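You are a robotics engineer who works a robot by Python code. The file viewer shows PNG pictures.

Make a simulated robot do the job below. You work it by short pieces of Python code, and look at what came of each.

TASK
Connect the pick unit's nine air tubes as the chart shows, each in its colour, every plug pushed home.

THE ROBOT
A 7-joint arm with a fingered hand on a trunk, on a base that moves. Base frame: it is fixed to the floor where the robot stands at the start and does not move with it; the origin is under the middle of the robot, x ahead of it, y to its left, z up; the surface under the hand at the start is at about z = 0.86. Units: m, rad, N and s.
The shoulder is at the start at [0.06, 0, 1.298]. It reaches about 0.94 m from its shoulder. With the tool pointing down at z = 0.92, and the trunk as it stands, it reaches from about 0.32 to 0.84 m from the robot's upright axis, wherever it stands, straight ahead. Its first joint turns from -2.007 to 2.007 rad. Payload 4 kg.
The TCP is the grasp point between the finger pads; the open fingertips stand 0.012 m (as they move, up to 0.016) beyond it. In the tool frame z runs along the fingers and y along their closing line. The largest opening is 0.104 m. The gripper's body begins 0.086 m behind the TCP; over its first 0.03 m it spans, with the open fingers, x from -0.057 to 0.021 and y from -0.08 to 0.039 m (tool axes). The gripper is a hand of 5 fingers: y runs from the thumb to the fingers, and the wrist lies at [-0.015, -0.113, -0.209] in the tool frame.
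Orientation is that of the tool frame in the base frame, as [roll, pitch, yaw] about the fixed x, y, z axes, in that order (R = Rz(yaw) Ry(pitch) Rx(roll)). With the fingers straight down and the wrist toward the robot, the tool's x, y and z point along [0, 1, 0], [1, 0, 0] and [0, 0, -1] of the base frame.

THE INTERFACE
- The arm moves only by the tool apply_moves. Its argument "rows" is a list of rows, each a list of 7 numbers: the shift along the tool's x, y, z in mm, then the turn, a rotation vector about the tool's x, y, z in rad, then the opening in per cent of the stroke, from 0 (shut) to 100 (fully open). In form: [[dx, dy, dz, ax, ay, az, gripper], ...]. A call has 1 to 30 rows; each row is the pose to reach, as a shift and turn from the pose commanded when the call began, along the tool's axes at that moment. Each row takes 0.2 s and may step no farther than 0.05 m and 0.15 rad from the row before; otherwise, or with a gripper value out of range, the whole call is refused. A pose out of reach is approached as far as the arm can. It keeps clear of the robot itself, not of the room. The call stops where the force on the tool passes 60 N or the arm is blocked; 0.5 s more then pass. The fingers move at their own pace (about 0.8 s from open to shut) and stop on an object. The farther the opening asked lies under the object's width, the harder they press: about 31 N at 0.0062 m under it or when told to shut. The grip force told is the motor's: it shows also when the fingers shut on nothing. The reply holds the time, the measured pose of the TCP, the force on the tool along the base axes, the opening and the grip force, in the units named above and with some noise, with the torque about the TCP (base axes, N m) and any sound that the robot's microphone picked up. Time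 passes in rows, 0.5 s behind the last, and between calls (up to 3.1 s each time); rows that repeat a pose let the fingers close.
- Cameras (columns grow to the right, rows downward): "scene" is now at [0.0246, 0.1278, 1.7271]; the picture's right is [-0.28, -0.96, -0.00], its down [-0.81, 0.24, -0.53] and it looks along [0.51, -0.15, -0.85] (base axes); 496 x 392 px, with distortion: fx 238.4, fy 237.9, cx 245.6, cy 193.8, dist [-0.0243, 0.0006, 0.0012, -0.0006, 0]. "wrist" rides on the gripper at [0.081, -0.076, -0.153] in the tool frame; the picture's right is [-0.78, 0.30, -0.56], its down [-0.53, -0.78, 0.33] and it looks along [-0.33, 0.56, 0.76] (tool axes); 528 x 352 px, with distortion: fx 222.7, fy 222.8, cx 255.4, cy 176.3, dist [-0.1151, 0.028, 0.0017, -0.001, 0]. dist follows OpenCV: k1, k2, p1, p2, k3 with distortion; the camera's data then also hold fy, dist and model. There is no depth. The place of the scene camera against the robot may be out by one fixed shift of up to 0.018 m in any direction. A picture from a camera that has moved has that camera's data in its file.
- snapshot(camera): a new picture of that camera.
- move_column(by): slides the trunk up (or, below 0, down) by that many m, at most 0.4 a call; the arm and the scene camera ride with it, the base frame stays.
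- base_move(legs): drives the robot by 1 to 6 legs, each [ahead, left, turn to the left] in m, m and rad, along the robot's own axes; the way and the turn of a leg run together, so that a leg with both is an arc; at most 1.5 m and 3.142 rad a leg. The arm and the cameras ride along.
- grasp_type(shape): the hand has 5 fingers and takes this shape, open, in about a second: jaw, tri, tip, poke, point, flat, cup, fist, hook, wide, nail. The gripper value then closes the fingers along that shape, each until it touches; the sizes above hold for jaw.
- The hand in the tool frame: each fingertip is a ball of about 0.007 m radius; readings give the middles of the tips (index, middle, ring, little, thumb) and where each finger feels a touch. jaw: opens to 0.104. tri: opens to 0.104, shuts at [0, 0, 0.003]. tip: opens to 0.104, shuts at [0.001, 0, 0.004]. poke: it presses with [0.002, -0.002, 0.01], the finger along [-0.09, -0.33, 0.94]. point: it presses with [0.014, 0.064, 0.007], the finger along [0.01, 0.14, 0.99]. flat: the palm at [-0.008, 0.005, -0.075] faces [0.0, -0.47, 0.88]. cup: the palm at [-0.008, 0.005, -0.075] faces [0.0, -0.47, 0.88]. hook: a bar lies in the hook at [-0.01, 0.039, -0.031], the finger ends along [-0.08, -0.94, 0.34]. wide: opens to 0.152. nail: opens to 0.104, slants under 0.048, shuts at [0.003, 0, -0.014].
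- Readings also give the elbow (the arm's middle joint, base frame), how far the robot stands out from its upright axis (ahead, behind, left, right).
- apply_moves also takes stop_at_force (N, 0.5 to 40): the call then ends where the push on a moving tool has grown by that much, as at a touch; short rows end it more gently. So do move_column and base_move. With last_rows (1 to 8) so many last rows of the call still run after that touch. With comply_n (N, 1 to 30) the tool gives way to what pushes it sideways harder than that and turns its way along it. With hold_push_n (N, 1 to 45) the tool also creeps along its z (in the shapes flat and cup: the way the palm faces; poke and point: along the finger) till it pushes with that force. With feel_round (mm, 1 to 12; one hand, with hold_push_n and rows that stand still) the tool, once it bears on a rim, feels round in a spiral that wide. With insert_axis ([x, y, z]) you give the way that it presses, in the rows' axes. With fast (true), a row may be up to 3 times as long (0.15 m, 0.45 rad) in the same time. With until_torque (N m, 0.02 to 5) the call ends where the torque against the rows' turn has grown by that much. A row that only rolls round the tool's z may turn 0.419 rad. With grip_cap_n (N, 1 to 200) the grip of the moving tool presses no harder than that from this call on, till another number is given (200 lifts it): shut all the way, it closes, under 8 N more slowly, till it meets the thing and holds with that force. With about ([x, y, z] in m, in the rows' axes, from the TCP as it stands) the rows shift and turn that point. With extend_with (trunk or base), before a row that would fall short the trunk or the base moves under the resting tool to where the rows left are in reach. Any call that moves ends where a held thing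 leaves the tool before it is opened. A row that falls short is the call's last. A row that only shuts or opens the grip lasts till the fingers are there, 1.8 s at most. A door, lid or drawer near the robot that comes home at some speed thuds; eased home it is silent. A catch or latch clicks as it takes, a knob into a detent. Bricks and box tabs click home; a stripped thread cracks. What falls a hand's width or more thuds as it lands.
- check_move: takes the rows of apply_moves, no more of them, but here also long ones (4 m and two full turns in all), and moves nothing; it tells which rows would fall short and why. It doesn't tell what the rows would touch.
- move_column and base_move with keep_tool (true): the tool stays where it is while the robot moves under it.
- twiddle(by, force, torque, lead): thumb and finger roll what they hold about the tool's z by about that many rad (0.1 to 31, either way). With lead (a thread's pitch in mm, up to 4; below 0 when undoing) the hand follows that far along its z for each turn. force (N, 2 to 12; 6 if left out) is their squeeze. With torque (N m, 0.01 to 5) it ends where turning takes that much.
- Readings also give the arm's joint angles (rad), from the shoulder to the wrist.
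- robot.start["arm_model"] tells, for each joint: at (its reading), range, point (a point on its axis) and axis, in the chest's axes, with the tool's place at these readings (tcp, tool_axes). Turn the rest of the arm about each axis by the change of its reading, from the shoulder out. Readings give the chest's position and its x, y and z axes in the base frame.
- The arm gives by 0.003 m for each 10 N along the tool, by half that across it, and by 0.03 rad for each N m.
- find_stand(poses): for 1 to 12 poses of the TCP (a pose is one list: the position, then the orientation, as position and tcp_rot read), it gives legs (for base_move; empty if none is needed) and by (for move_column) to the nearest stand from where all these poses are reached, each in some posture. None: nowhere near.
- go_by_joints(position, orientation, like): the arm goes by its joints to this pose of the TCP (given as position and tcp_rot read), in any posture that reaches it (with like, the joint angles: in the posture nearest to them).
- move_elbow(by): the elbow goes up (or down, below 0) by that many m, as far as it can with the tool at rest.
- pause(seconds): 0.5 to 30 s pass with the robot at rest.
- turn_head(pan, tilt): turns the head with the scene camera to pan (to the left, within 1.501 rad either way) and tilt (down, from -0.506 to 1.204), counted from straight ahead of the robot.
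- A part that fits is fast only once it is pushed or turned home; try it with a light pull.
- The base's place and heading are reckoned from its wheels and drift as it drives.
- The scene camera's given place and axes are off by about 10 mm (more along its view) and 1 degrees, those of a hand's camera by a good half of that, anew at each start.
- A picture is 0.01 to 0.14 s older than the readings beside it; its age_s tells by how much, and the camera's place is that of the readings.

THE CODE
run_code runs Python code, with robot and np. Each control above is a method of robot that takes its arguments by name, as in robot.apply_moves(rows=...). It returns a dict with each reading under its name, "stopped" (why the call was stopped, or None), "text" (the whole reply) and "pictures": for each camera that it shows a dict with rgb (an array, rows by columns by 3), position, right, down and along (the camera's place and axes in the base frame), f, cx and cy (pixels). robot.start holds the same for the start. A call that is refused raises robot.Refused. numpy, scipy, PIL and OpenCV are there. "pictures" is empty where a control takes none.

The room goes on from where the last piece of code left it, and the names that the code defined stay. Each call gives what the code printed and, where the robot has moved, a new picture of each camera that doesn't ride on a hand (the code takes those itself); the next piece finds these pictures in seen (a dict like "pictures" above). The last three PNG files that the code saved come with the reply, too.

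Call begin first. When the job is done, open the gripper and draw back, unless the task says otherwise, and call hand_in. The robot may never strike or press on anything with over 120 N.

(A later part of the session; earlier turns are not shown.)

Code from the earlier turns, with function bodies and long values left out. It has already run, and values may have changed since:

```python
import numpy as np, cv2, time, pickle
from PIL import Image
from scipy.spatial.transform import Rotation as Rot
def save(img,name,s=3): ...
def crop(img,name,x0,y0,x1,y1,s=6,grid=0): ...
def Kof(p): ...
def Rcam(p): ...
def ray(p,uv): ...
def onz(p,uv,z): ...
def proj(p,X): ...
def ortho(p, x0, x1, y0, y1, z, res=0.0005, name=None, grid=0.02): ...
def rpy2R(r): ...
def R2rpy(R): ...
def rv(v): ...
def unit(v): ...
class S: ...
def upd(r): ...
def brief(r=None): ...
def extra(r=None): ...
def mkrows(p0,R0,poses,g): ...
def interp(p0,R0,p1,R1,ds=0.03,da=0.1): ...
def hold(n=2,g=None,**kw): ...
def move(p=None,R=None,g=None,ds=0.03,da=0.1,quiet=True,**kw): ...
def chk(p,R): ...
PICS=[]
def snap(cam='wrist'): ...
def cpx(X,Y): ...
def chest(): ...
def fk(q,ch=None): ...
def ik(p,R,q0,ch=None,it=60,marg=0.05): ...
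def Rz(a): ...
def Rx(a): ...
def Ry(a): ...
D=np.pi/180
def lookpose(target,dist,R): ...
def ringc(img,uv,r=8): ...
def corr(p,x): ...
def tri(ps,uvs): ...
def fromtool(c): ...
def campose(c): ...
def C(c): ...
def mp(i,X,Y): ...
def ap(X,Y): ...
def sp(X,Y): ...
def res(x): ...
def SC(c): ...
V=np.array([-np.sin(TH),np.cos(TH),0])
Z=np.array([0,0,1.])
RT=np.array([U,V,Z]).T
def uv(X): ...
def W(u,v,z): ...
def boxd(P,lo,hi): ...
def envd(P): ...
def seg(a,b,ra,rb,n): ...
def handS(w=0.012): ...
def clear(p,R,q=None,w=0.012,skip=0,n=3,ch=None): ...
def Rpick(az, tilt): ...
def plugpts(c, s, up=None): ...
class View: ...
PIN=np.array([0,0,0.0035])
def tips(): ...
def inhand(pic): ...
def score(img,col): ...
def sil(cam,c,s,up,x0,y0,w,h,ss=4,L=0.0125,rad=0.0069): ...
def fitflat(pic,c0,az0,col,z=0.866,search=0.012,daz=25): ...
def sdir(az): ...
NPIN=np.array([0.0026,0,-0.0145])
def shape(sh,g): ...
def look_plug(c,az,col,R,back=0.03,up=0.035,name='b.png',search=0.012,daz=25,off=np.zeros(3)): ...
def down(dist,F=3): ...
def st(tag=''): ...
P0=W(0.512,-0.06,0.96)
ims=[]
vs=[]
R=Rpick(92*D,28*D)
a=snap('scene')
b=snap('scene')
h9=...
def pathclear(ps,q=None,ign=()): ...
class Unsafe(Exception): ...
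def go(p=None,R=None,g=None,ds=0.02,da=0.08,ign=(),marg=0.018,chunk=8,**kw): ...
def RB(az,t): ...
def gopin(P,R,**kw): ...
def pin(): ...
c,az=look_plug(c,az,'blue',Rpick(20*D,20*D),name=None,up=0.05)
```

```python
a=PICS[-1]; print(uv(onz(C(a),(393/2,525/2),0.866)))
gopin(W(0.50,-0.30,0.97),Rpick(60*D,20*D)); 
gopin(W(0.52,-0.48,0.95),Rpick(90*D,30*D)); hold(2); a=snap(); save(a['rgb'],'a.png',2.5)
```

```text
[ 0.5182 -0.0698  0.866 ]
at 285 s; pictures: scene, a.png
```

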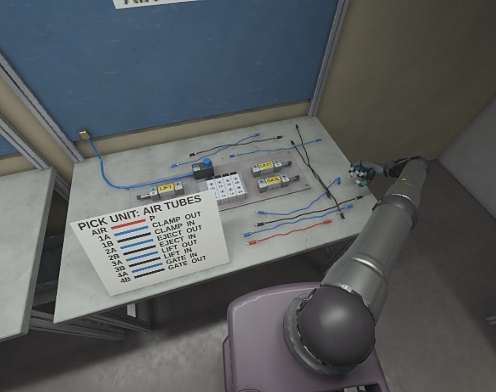

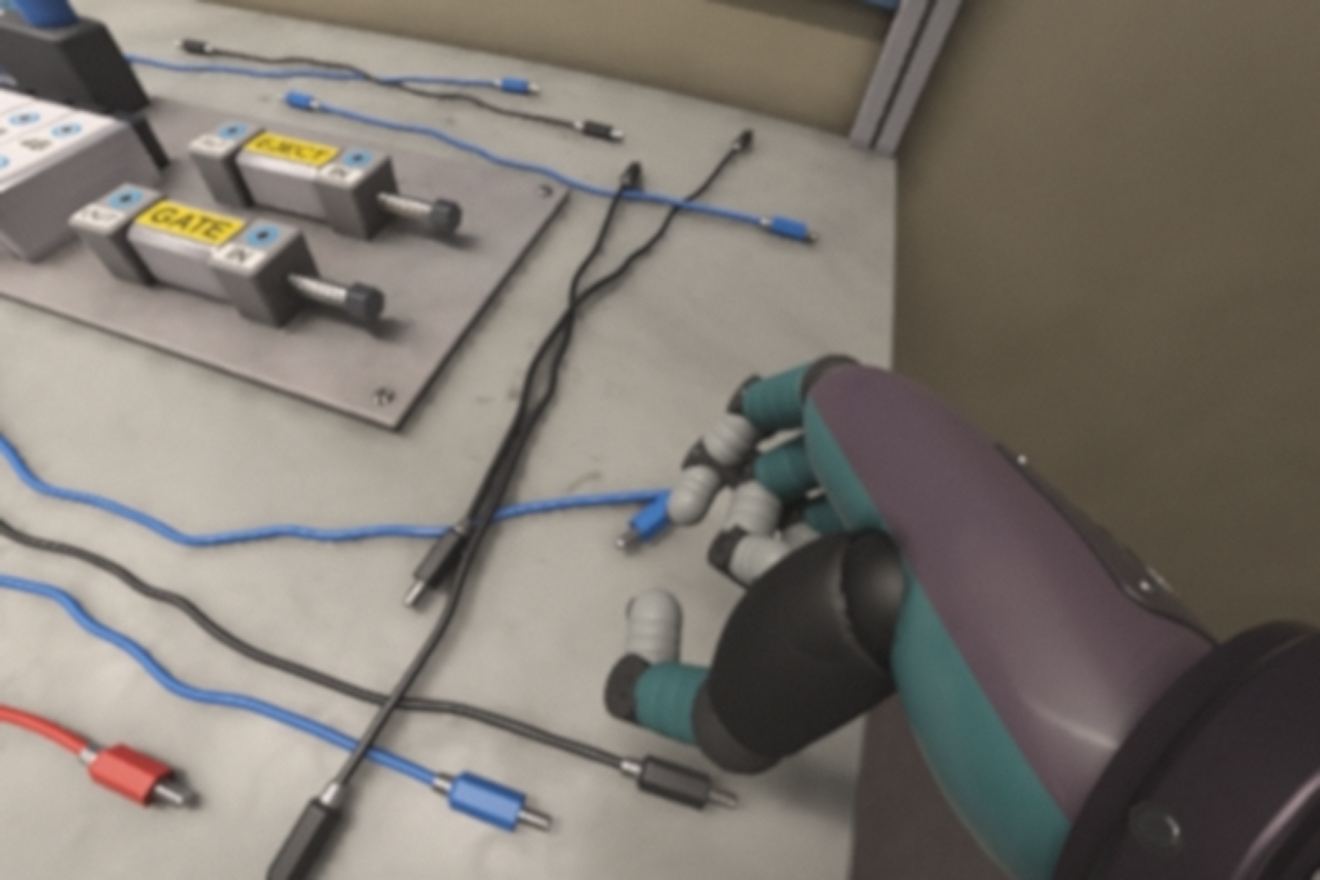

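```python
vs=[]
for P,R in [(W(0.53,-0.56,0.92),Rpick(90*D,30*D)),(W(0.50,-0.50,0.93),Rpick(130*D,10*D))]:
    gopin(P,R); hold(2); a=snap(); vs.append(View(a,W(0.57,-0.45,0.866),80,60,5).im)
Image.fromarray(np.hstack(vs)).save('a.png')
ortho(SC(snap('scene')),0.3,0.75,-0.55,0.2,0.866,res=0.0007,name='b.png',grid=0.05)
```

```text
> out of reach, approached as far as the arm can: row 1 (row 1: joint 4 at its end (1 is at the shoulder); short by 0.019 m and 0.0 rad)
  > joints allow a turn about the tool's z of: [0.0, 0.0]
Traceback (most recent call last):
  File "code31", line 4, in <module>
    gopin(P,R); hold(2); a=snap(); vs.append(View(a,W(0.57,-0.45,0.866),80,60,5).im)
    ~~~~~^^^^^
Unsafe: fell short by 0.0860 0.007 q=[ 0.862  1.805  0.024  0.061 -2.346 -1.395  2.082]
at 286 s; pictures: scene
```

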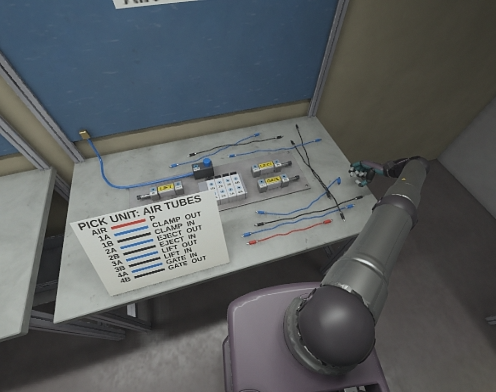

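```python
vs=[]
for P,R in [(W(0.48,-0.47,0.94),Rpick(80*D,15*D)),(W(0.49,-0.46,0.92),Rpick(30*D,20*D))]:
    gopin(P,R); hold(2); a=snap(); vs.append(View(a,W(0.57,-0.45,0.866),70,55,5).im)
Image.fromarray(np.hstack(vs)).save('a.png'); print(S.q)
ortho(SC(snap('scene')),0.3,0.75,-0.55,0.2,0.866,res=0.0007,name='b.png',grid=0.05)
```

```text
[ 0.778  1.236  0.044  1.422 -0.707 -0.271  0.963]
at 292 s; pictures: scene, a.png, b.png
```

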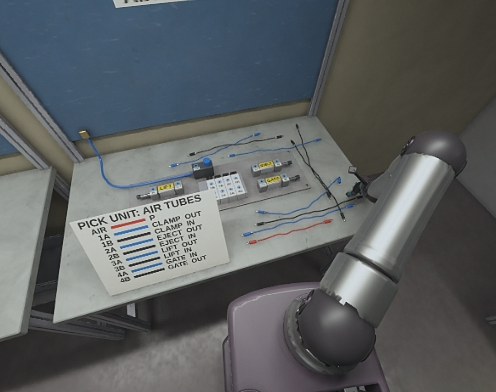

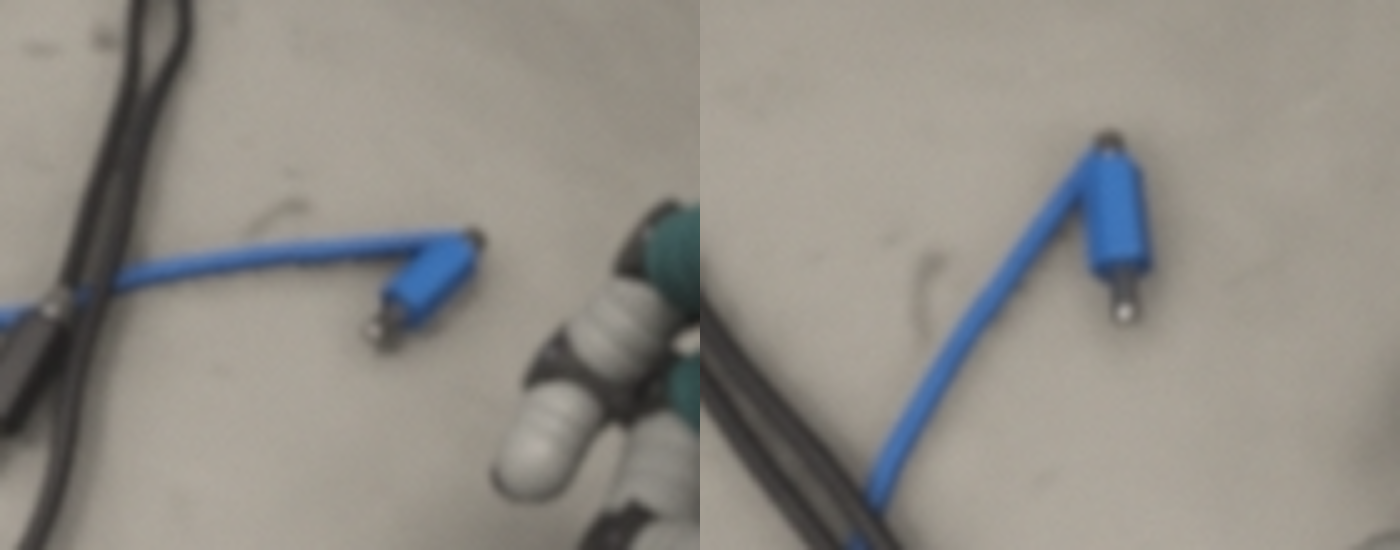

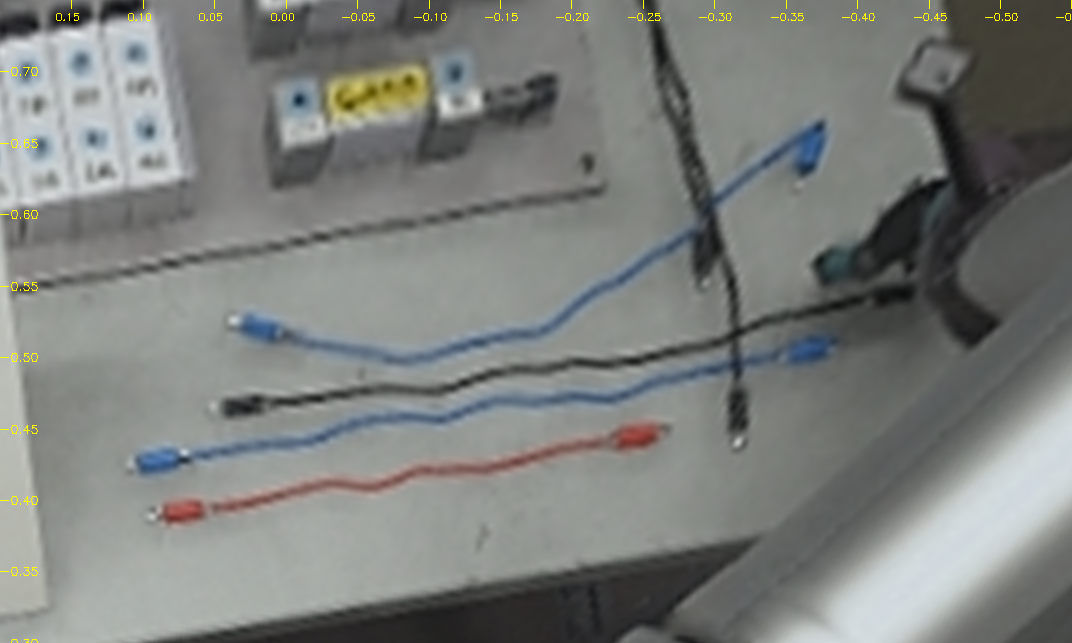

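```python
gopin(W(0.42,-0.36,0.95),Rpick(80*D,15*D))
c=W(0.389,-0.32,0.866); az=-92*D
R=Rpick(88*D,10*D); gopin(c+0.03*sdir(az)+Z*0.035,R); hold(2); a=snap()
c,az,q=fitflat(a,c,az,'red'); print(uv(c),az/D,q); View(a,c,60,45,5).plug(c,sdir(az)).save('b.png')
for t in (40,48):
    R=RB(az,t*D); p=c+Z*0.002-R@NPIN; print(t,clear(p,R,ik(p,R,S.q)[0],n=4),ik(p,R,S.q),chk(p,R))
```

```text
[ 0.401  -0.3157  0.866 ] -88.87759037943388 0.664451242536727
40 [(-0.0117, 'table', 'h11'), (0.1238, 'plate', 'h6'), (0.1555, 'gate', 'h6'), (0.2434, 'eject', 'h6')] (array([ 0.381 ,  1.3461, -0.1442,  1.9268, -0.0062, -1.0355, -0.7724]), np.float64(2.9906352806258368e-05)) every row is in reach
fingertips at the last pose, as now bent (base frame): [[0.466, -0.24, 0.868], [0.441, -0.233, 0.901], [0.439, -0.24, 0.918], [0.439, -0.244, 0.93], [0.428, -0.247, 0.869]]
48 [(-0.0098, 'table', 'h11'), (0.1236, 'plate', 'h6'), (0.1555, 'gate', 'h6'), (0.243, 'chart', 'h59')] (array([ 0.2972,  1.4076, -0.1615,  1.9206,  0.1463, -1.1563, -0.8561]), np.float64(1.1181428150526394e-06)) every row is in reach
fingertips at the last pose, as now bent (base frame): [[0.466, -0.24, 0.868], [0.44, -0.228, 0.899], [0.438, -0.233, 0.917], [0.437, -0.236, 0.929], [0.428, -0.247, 0.869]]
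at 297 s; pictures: scene, b.png
```

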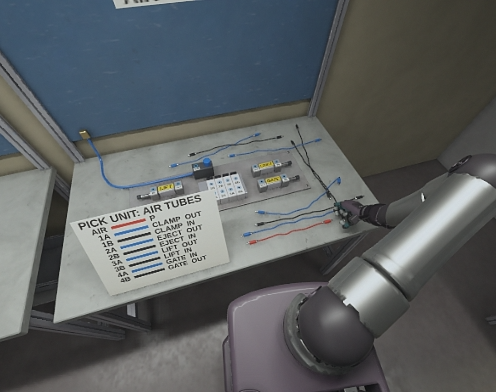

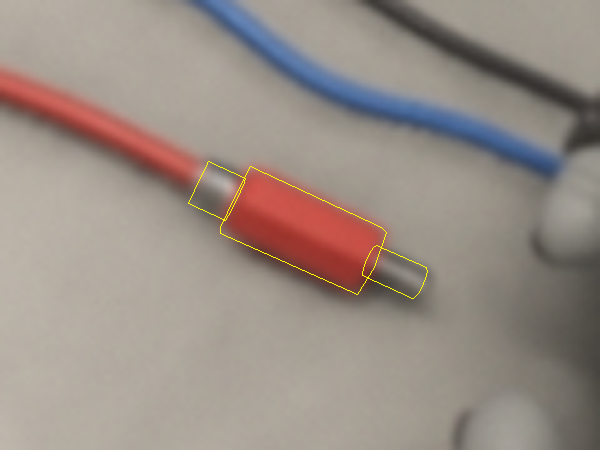

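```python
s=sdir(az); R=RB(az,46*D)
gopin(c+Z*0.05,R); gopin(c-0.002*s+Z*0.02,R,ign=('fing',)); print(S.q); down(0.026,3); st(); print(pin())
r=hold(5,0,grip_cap_n=5,hold_push_n=3); st(); tips(); print(pin())
cT=S.R.T@(c-S.p); sT=S.R.T@s; upT=S.R.T@Z
vs=[inhand(snap())]
move(S.p+Z*0.01,ds=0.004); r=hold(2); st(); tips(); vs.append(inhand(snap()))
r=hold(20); st(); tips(); vs.append(inhand(snap()))
Image.fromarray(np.hstack([v.im[100:560,100:700] for v in vs])).save('a.png'); save(PICS[-1]['rgb'],'b.png',2)
```

```text
[ 0.358  1.325 -0.119  1.974  0.101 -1.122 -0.89 ]
down: z 0.8599 stopped None
 uv [ 0.4033 -0.3242  0.8599] F [0.7, 0.6, 2.2] w 0.0222 gf 0.0 touch None stop stopped in row 12: the force on the tool changed by as much as was asked; the commanded pose now lies on the row's line, as far along as the tool got
[ 0.4503 -0.2388  0.8681]
 uv [ 0.4032 -0.3244  0.8608] F [1.07, 0.45, 3.7] w 0.0081 gf 4.5 touch [[0.0017, 0.0062, -0.0092], None, None, None, [0.0023, -0.0087, -0.0084]] stop None
  tips [0.0025, 0.0106, -0.0126] [0.0023, -0.0142, -0.0149]
[ 0.4502 -0.239   0.869 ]
 uv [ 0.4021 -0.3258  0.8716] F [0.01, 0.2, 0.06] w 0.0078 gf 2.5 touch [[0.0028, 0.0044, -0.0096], None, None, None, [0.003, -0.0092, -0.0086]] stop None
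  tips [0.0032, 0.0104, -0.0125] [0.0023, -0.0139, -0.0141]
 uv [ 0.4021 -0.3258  0.8715] F [0.01, 0.03, -0.23] w 0.0078 gf 3.6 touch [[0.0035, 0.0043, -0.0086], None, None, None, [0.0037, -0.0089, -0.0086]] stop None
  tips [0.0032, 0.0104, -0.0125] [0.0023, -0.0139, -0.0141]
at 312 s; pictures: scene, a.png, b.png
```

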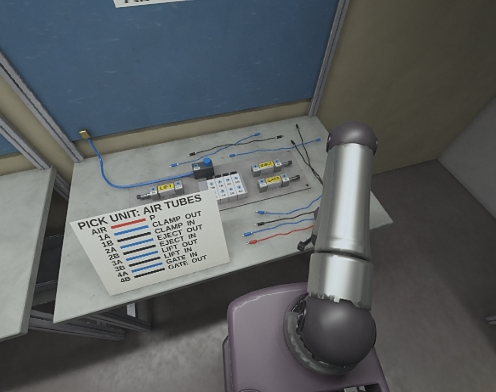

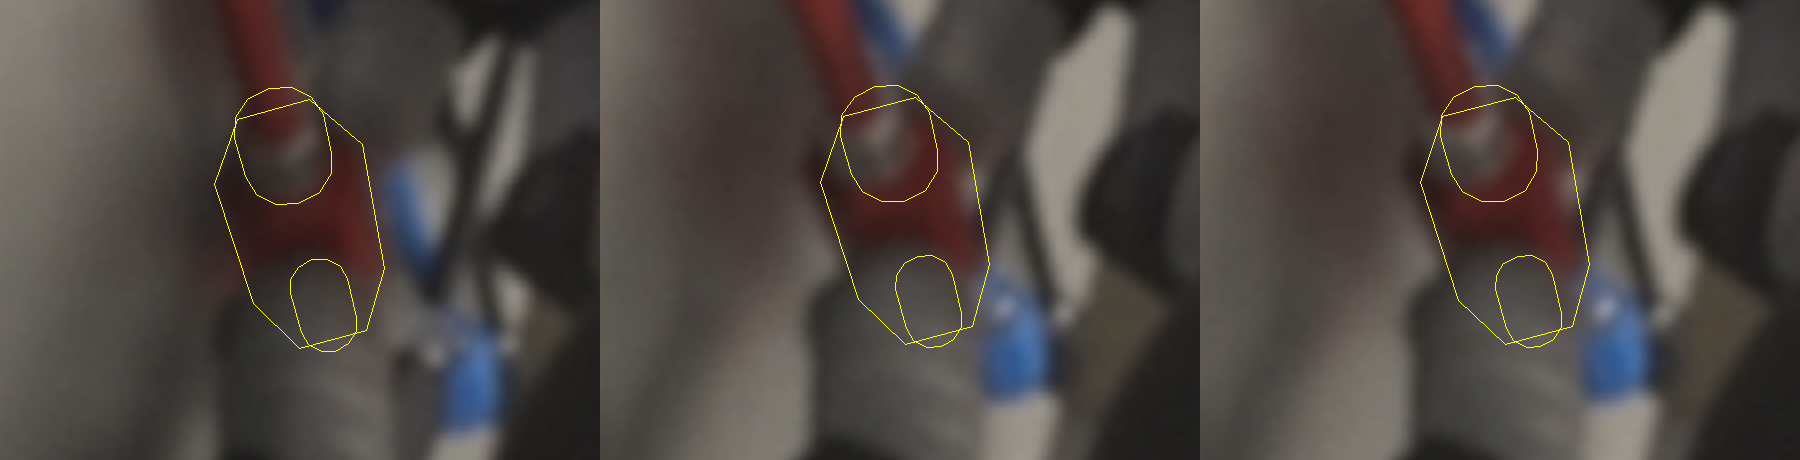

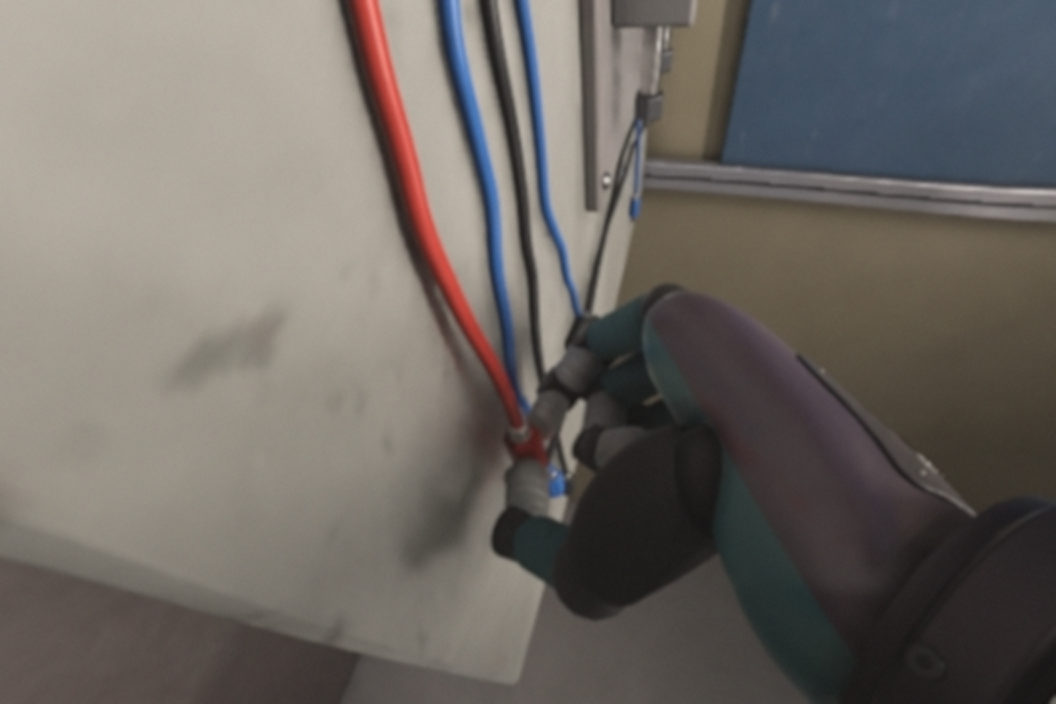

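```python
vs=[]
def bright(im,g=0.6): return (255*(im/255.)**g).astype(np.uint8)
for cap in (10,18,30):
    hold(15,0,grip_cap_n=cap); st(str(cap)); tips(); vs.append(inhand(snap()))
    if S.r['gripper_width']<0.003: break
Image.fromarray(bright(np.hstack([v.im[100:560,100:700] for v in vs]))).save('a.png')
```

```text
10 uv [ 0.4021 -0.3258  0.8715] F [0.12, 0.12, -0.24] w 0.0078 gf 4.0 touch [[0.0019, 0.0045, -0.0088], None, None, None, [0.0032, -0.0088, -0.0091]] stop None
  tips [0.0032, 0.0104, -0.0125] [0.0033, -0.014, -0.015]
18 uv [ 0.4021 -0.3258  0.8715] F [0.13, -0.07, -0.16] w 0.0066 gf 8.3 touch [[0.0019, 0.005, -0.0079], None, None, None, [0.0024, -0.0084, -0.0068]] stop None
  tips [0.0032, 0.0104, -0.0125] [0.0033, -0.014, -0.015]
30 uv [ 0.4021 -0.3258  0.8715] F [0.01, -0.11, -0.07] w 0.0065 gf 13.2 touch [[0.0009, 0.0055, -0.0075], None, None, None, [0.0025, -0.0092, -0.007]] stop None
  tips [0.0032, 0.0104, -0.0125] [0.0027, -0.0143, -0.0139]
at 322 s; pictures: scene, a.png
```

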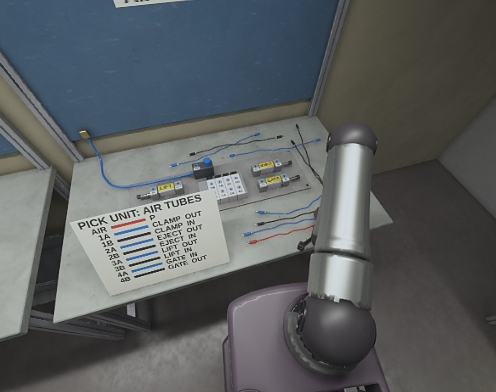

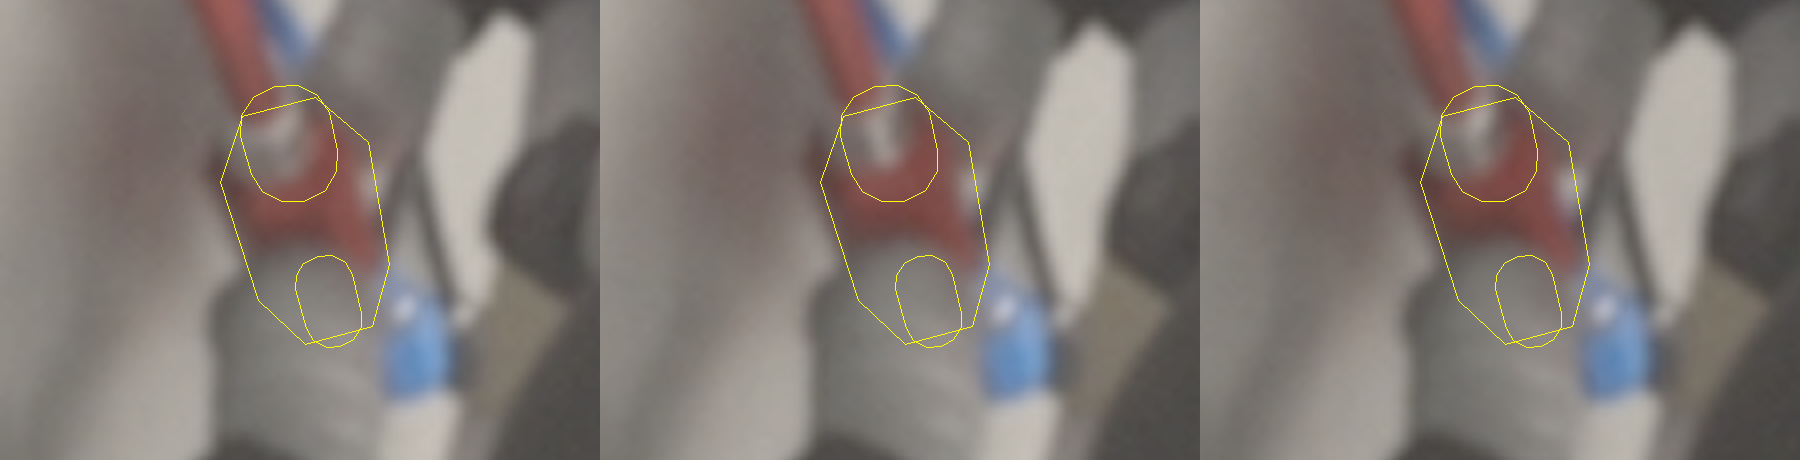

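```python
print(cT,sT)
hold(2,0,grip_cap_n=22)
gopin(pin()+Z*0.06+V*0.02,S.R,ign=('fing',),ds=0.01); vs=[inhand(snap())]
gopin(W(0.48,-0.15,0.99),Rpick(91*D,0),ds=0.012,da=0.06); st(); vs.append(inhand(snap()))
gopin(W(0.56,0.0,0.99),Rpick(100*D,44*D),ds=0.012,da=0.06); hold(3); st(); tips(); vs.append(inhand(snap()))
Image.fromarray(bright(np.hstack([v.im[100:560,100:700] for v in vs]))).save('a.png'); save(PICS[-1]['rgb'],'b.png',2)
View(snap('scene'),pin(),60,45,7).save('c.png')
```

```text
[ 0.0023 -0.002  -0.0099] [-0.6931  0.0036  0.7208]
Traceback (most recent call last):
  File "code36", line 5, in <module>
    gopin(W(0.48,-0.15,0.99),Rpick(91*D,0),ds=0.012,da=0.06); st(); vs.append(inhand(snap()))
    ~~~~~^^^^^^^^^^^^^^^^^^^^^^^^^^^^^^^^^^^^^^^^^^^^^^^^^^^
Unsafe: stopped: stopped in row 7: the held thing left the tool; the commanded pose is now the measured one
at 326 s; pictures: scene
```

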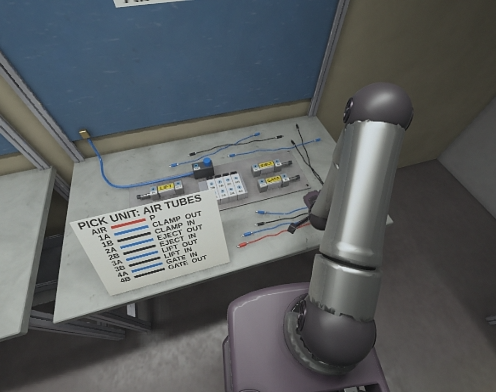

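```python
st(); extra(); Image.fromarray(bright(vs[0].im)).save('a.png')
hold(3,22); gopin(W(0.45,-0.30,1.0),Rpick(90*D,25*D)); a=snap(); save(a['rgb'],'b.png',2)
```

```text
uv [ 0.4291 -0.2582  0.9436] F [0.3, -0.4, -0.1] w 0.0 gf 10.6 touch None stop stopped in row 7: the held thing left the tool; the commanded pose is now the measured one
   >> heard: thud
  > joints allow a turn about the tool's z of: [5.236, -4.014]
  > heard: thud
  > stopped in row 7: the held thing left the tool; the commanded pose is now the measured one
at 332 s; pictures: scene, a.png, b.png
```

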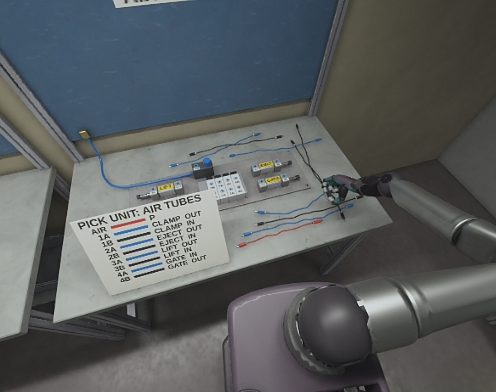

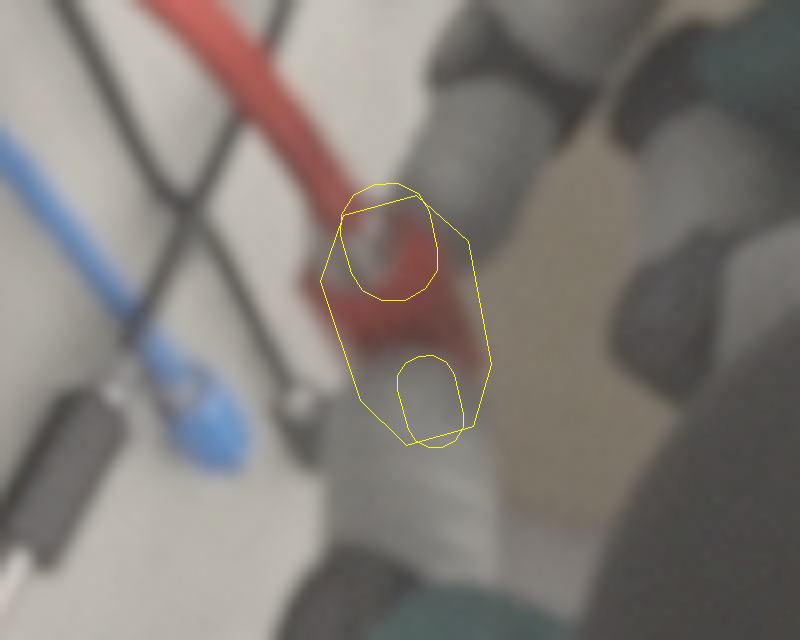

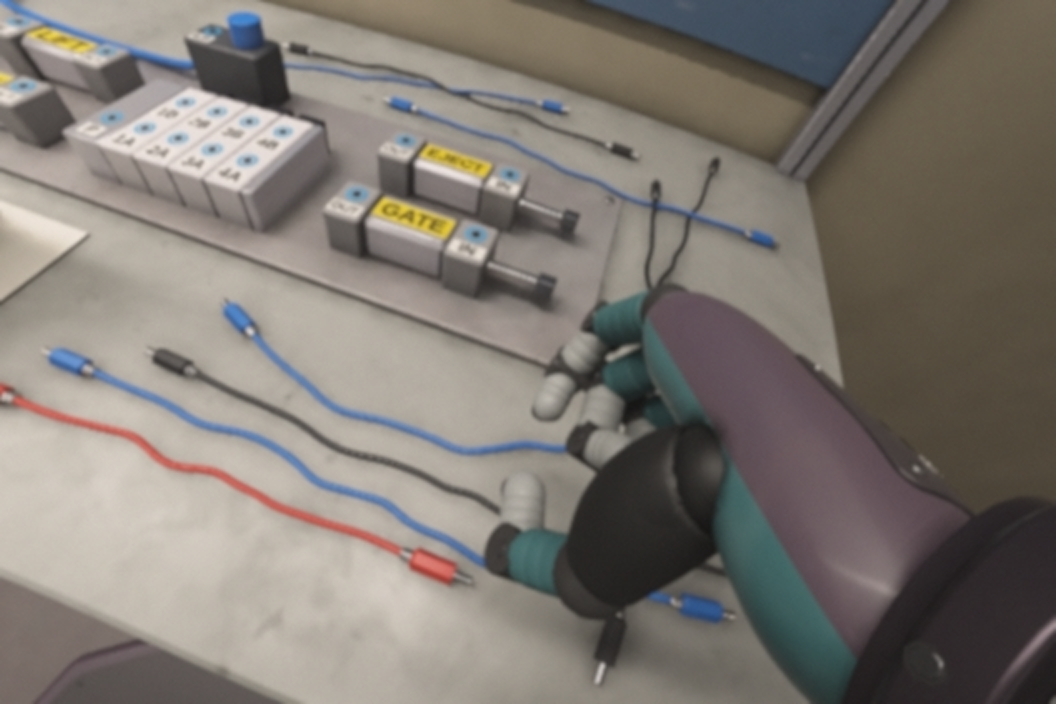

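```python
a=PICS[-1]; c=onz(C(a),(433/2,566/2),0.866); az=-88*D; print(uv(c))
R=Rpick(88*D,10*D); gopin(c+0.03*sdir(az)+Z*0.035,R); hold(2); a=snap()
c,az,q=fitflat(a,c,az,'red'); print(uv(c),az/D,q)
s=sdir(az); R=RB(az,50*D)
gopin(c+Z*0.05,R); gopin(c-0.006*s+Z*0.02,R,ign=('fing',)); down(0.026,3); st(); print(pin())
r=hold(5,0,grip_cap_n=6,hold_push_n=3); st(); tips(); print(pin())
cT=S.R.T@(c-S.p); sT=S.R.T@s; upT=S.R.T@Z
vs=[inhand(snap())]
gopin(pin()+Z*0.04,R,ign=('fing',),ds=0.008); st(); vs.append(inhand(snap()))
try:
    P1=pin()+V*0.03
    for t in (-20,10,40):
        gopin(P1,Rpick(az+np.pi,t*D),ign=('fing',),da=0.06); st(); vs.append(inhand(snap()))
    upd(robot.pause(seconds=10)); st(); vs.append(inhand(snap()))
except Unsafe as e: print(e)
def sheet(ims,n=3):
    ims=list(ims)+[np.zeros_like(ims[0])]*(-len(ims)%n); return np.vstack([np.hstack(ims[i:i+n]) for i in range(0,len(ims),n)])
Image.fromarray(bright(sheet([v.im[120:500,200:600] for v in vs]))).save('a.png')
```

```text
[ 0.4116 -0.2755  0.866 ]
[ 0.4112 -0.2755  0.866 ] -90.0720686911103 0.6743816905910134
down: z 0.8634 stopped None
 uv [ 0.4115 -0.2807  0.8634] F [0.4, 0.2, 1.5] w 0.0226 gf 0.1 touch None stop stopped in row 11: the force on the tool changed by as much as was asked; the commanded pose now lies on the row's line, as far along as the tool got
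[ 0.4512 -0.194   0.8707]
 uv [ 0.4115 -0.2807  0.8644] F [1.78, 0.46, 4.18] w 0.0059 gf 5.8 touch [[0.0039, 0.0048, -0.0073], None, None, None, [0.0046, -0.009, -0.0073]] stop None
  tips [0.0023, 0.0106, -0.0133] [0.0017, -0.0128, -0.0149]
[ 0.4512 -0.194   0.8717]
 uv [ 0.4095 -0.283   0.9039] F [0.2, 0.0, 0.4] w 0.0058 gf 6.6 touch [[0.0039, 0.0055, -0.0056], None, None, None, [0.0053, -0.0089, -0.0074]] stop None
stopped: stopped in row 4: the held thing left the tool; the commanded pose is now the measured one
at 348 s; pictures: scene, a.png
```

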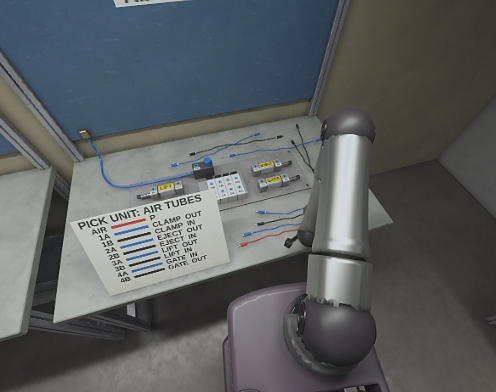

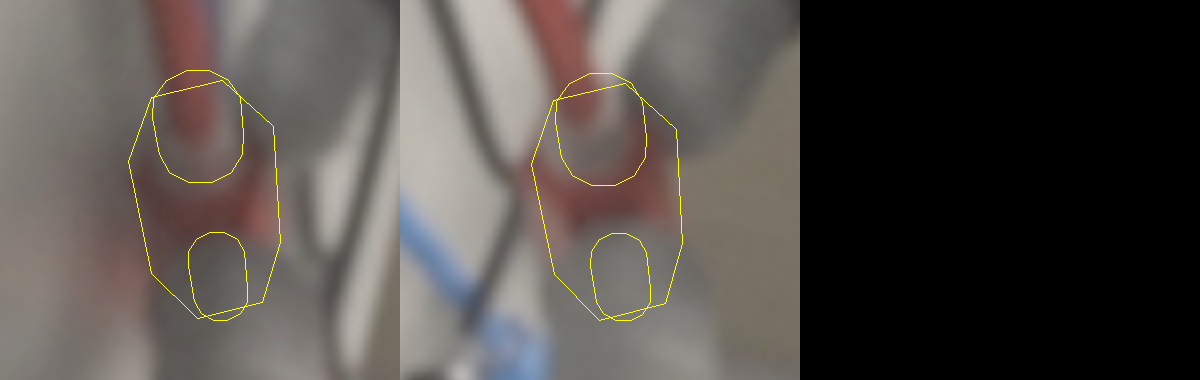

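```python
hold(3,22); gopin(W(0.42,-0.31,0.97),Rpick(90*D,22*D)); hold(2); a=snap()
h10=r'''
def orthoT(c,u0,u1,v0,v1,z=0.866,res=0.0005,name=None,grid=0.05):
    q=dict(c); q['position']=c['position']@RT
    for k in('right','down','along'): q[k]=c[k]@RT
    return ortho(q,u0,u1,v0,v1,z,res,name,grid)
'''
exec(h10)
orthoT(C(a),0.30,0.62,-0.5,0.08,name='a.png');
```

```text
at 355 s; pictures: scene, a.png
```

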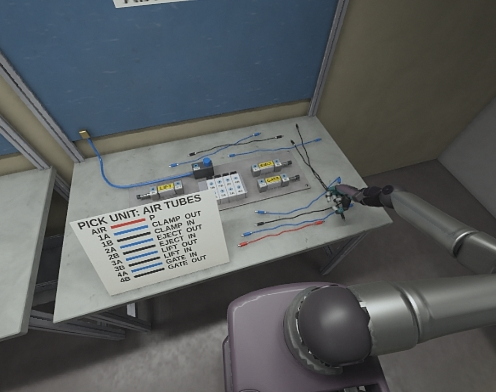

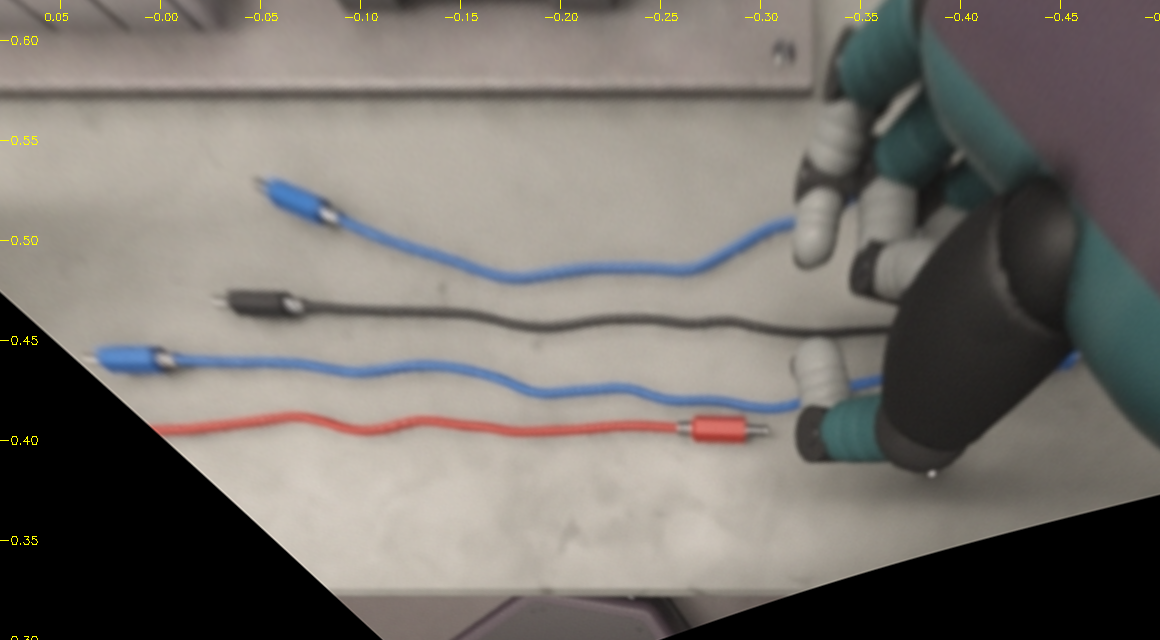

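```python
shape('tip',4)
R=Rpick(180*D,0)
gopin(W(0.43,-0.2,0.95),Rpick(135*D,10*D)); gopin(W(0.4235,-0.135,0.90),R); print(S.q)
gopin(W(0.4235,-0.135,0.878),R,ign=('fing',)); down(0.016,2); z=pin()[2]+0.0008; print(z)
for u_,v_ in [(0.445,-0.16),(0.452,-0.22),(0.455,-0.29),(0.455,-0.32)]:
    gopin(W(u_,v_,z),R,ign=('fing',),ds=0.008); print(S.r['force'])
gopin(W(0.44,-0.31,z+0.002),R,ign=('fing',)); gopin(pin()+Z*0.05,R,ign=('fing',))
gopin(W(0.42,-0.35,0.97),Rpick(90*D,22*D)); hold(2); a=snap()
orthoT(C(a),0.30,0.62,-0.5,0.0,res=0.0006,name='a.png');
```

```text
[ 1.183  1.674  1.145  1.628 -0.993  1.047 -1.581]
down: z 0.8699 stopped None
0.867200000614667
[-0.8, 0.5, 2.5]
[-0.1, -0.8, 1.0]
[0.4, 2.6, 2.6]
[-0.2, 0.9, 2.3]
at 387 s; pictures: scene, a.png
```

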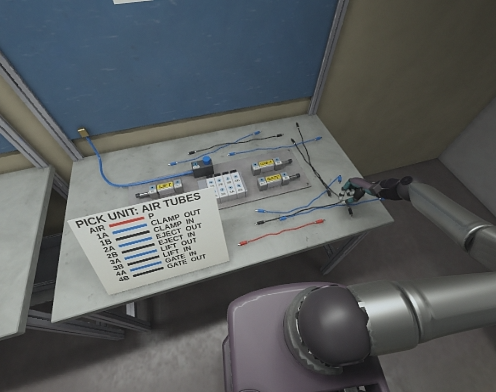

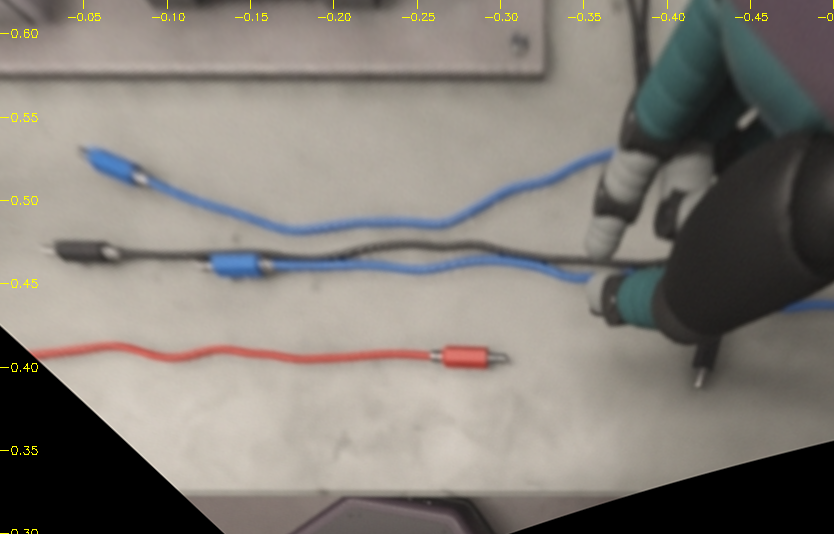

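```python
print(S.r['robot x, y, heading'],S.r['chest position'],S.r['trunk travel left (down, up)'])
gopin(W(0.42,-0.25,1.0),Rpick(90*D,0*D)); hold(2); a=snap()
orthoT(C(a),0.30,0.75,-0.68,-0.1,res=0.0007,name='a.png'); save(a['rgb'],'b.png',2)
```

```text
[0.0011, -0.0024, 0.001] [0.0009, -0.0016, 1.2818] [-0.863, 0.127]
at 389 s; pictures: scene, a.png, b.png
```

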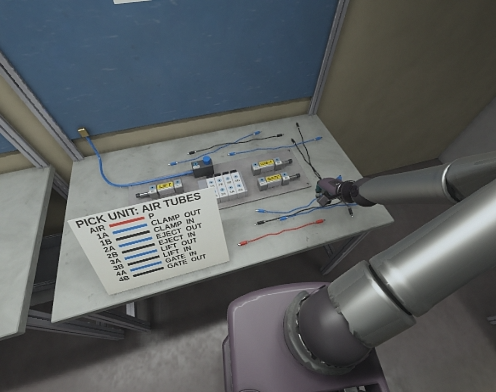

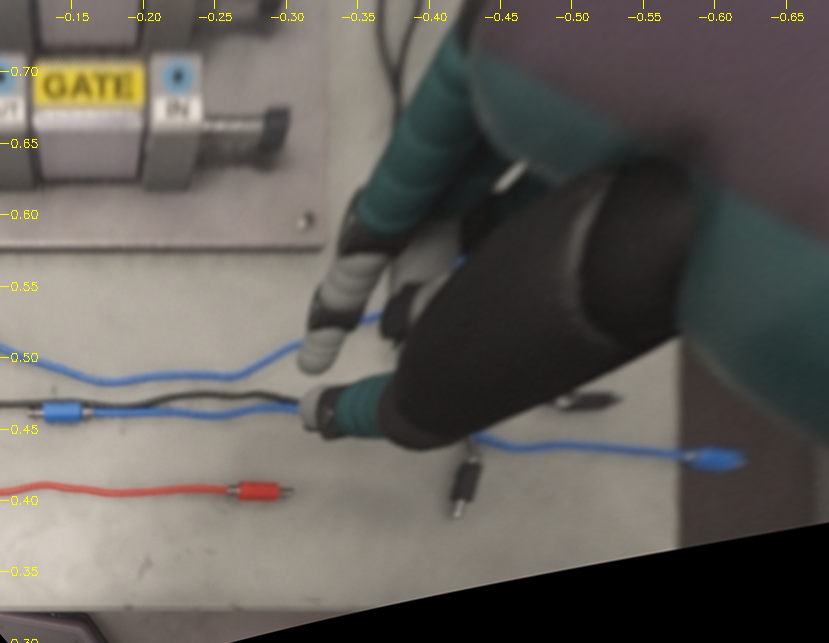

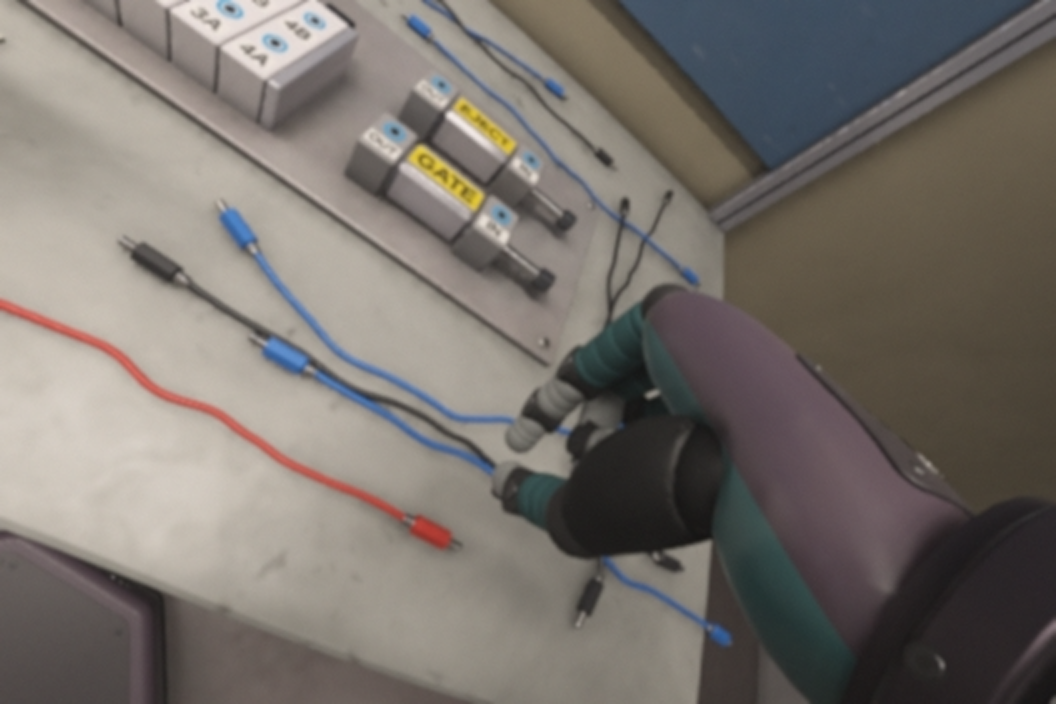

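```python
hold(3,2)
R=Rpick(150*D,0)
gopin(W(0.461,-0.142,0.90),R); gopin(W(0.461,-0.142,0.888),R,ign=('fing',)); down(0.014,2); z=pin()[2]-0.0003; print(z)
for u_,v_ in [(0.455,-0.10),(0.447,-0.055)]:
    gopin(W(u_,v_,z),R,ign=('fing',),ds=0.008); print(S.r['force'])
gopin(pin()+Z*0.05,R,ign=('fing',))
gopin(W(0.42,-0.25,1.0),Rpick(90*D,0*D)); hold(2); a=snap()
orthoT(C(a),0.30,0.62,-0.65,0.05,res=0.0007,name='a.png');
```

```text
down: z 0.8827 stopped None
0.8789000636144669
[0.9, 0.2, -0.3]
[-0.6, -0.1, -0.3]
at 406 s; pictures: scene, a.png
```

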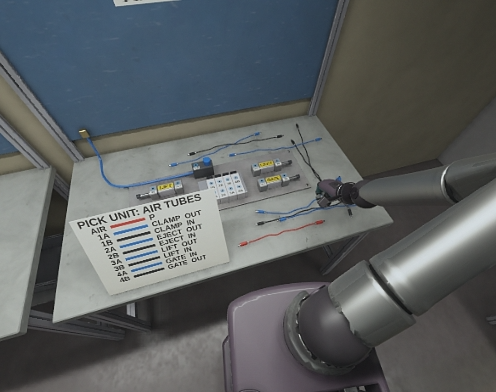

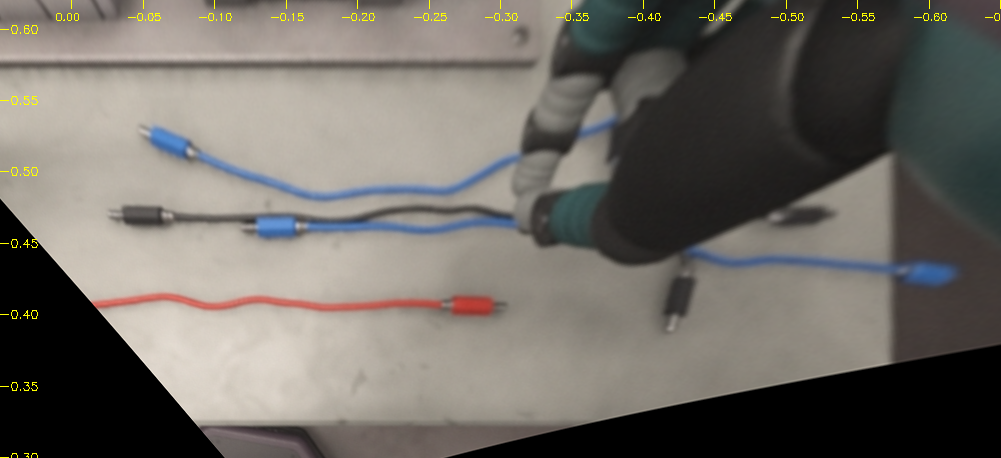

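```python
R=Rpick(150*D,0)
gopin(W(0.4605,-0.143,0.90),R); gopin(W(0.4605,-0.143,0.886),R,ign=('fing',)); down(0.014,2.5)
hold(4,hold_push_n=2.5); st()
d=W(0.447,-0.055,0)-W(0.4605,-0.143,0)
r=move(S.p+d,S.R,ds=0.006,hold_push_n=2.5); st()
gopin(pin()+Z*0.05,R,ign=('fing',))
gopin(W(0.42,-0.25,1.0),Rpick(90*D,0*D)); hold(2); a=snap()
orthoT(C(a),0.30,0.62,-0.65,0.05,res=0.0007,name='a.png');
```

```text
down: z 0.8824 stopped None
 uv [ 0.4613 -0.1425  0.8835] F [-0.1, -0.15, 2.22] w 0.0072 gf 6.1 touch None stop None
STOPPED stopped in row 2: the held thing left the tool; the commanded pose is now the measured one
 uv [ 0.461  -0.1429  0.8839] F [0.6, -0.1, 0.0] w 0.0066 gf 6.0 touch None stop stopped in row 2: the held thing left the tool; the commanded pose is now the measured one
at 420 s; pictures: scene, a.png
```

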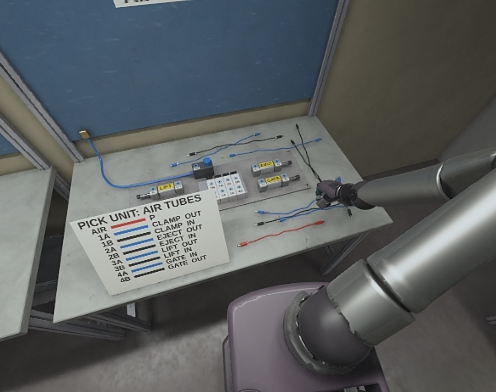

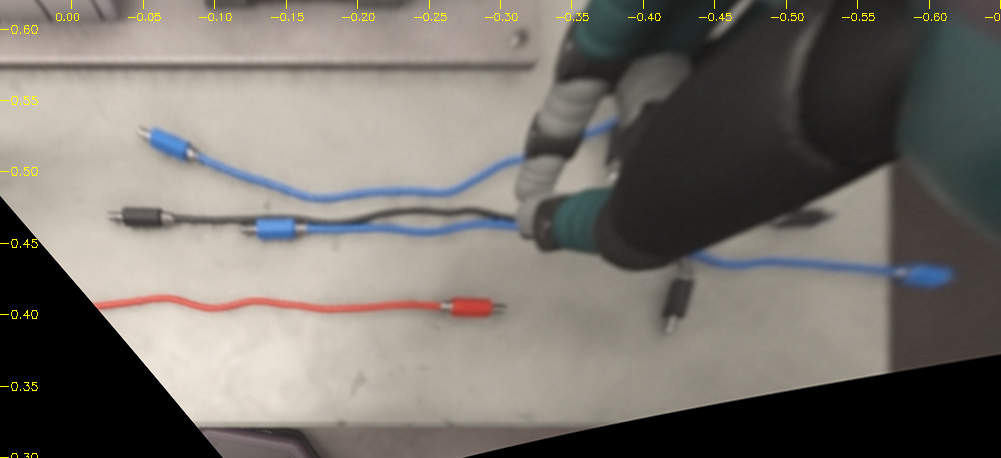

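```python
hold(3,20); hold(3,6)
R=Rpick(178*D,0)
gopin(W(0.46,-0.143,0.90),R); gopin(W(0.46,-0.143,0.886),R,ign=('fing',)); down(0.014,2.5)
hold(4,hold_push_n=2.5); st()
d=W(0.447,-0.055,0)-W(0.4605,-0.143,0)
r=move(S.p+d,S.R,ds=0.006,hold_push_n=2.5); st()
gopin(pin()+Z*0.05,R,ign=('fing',))
gopin(W(0.42,-0.25,1.0),Rpick(90*D,0*D)); hold(2); a=snap()
orthoT(C(a),0.30,0.62,-0.65,0.05,res=0.0007,name='a.png');
```

```text
down: z 0.8847 stopped [[0.004, 0.0126, 0.0128], None, None, None, None]
 uv [ 0.4606 -0.1422  0.8843] F [-0.1, -0.54, 2.25] w 0.0075 gf 0.0 touch [[0.003, 0.0124, 0.0126], None, None, None, None] stop None
  off by 0.0096 m 0.002 rad
  > joints allow a turn about the tool's z of: [6.283, -2.443]
 uv [ 0.4446 -0.0544  0.875 ] F [-0.7, -0.5, -0.3] w 0.0079 gf 0.0 touch None stop None
at 442 s; pictures: scene, a.png
```

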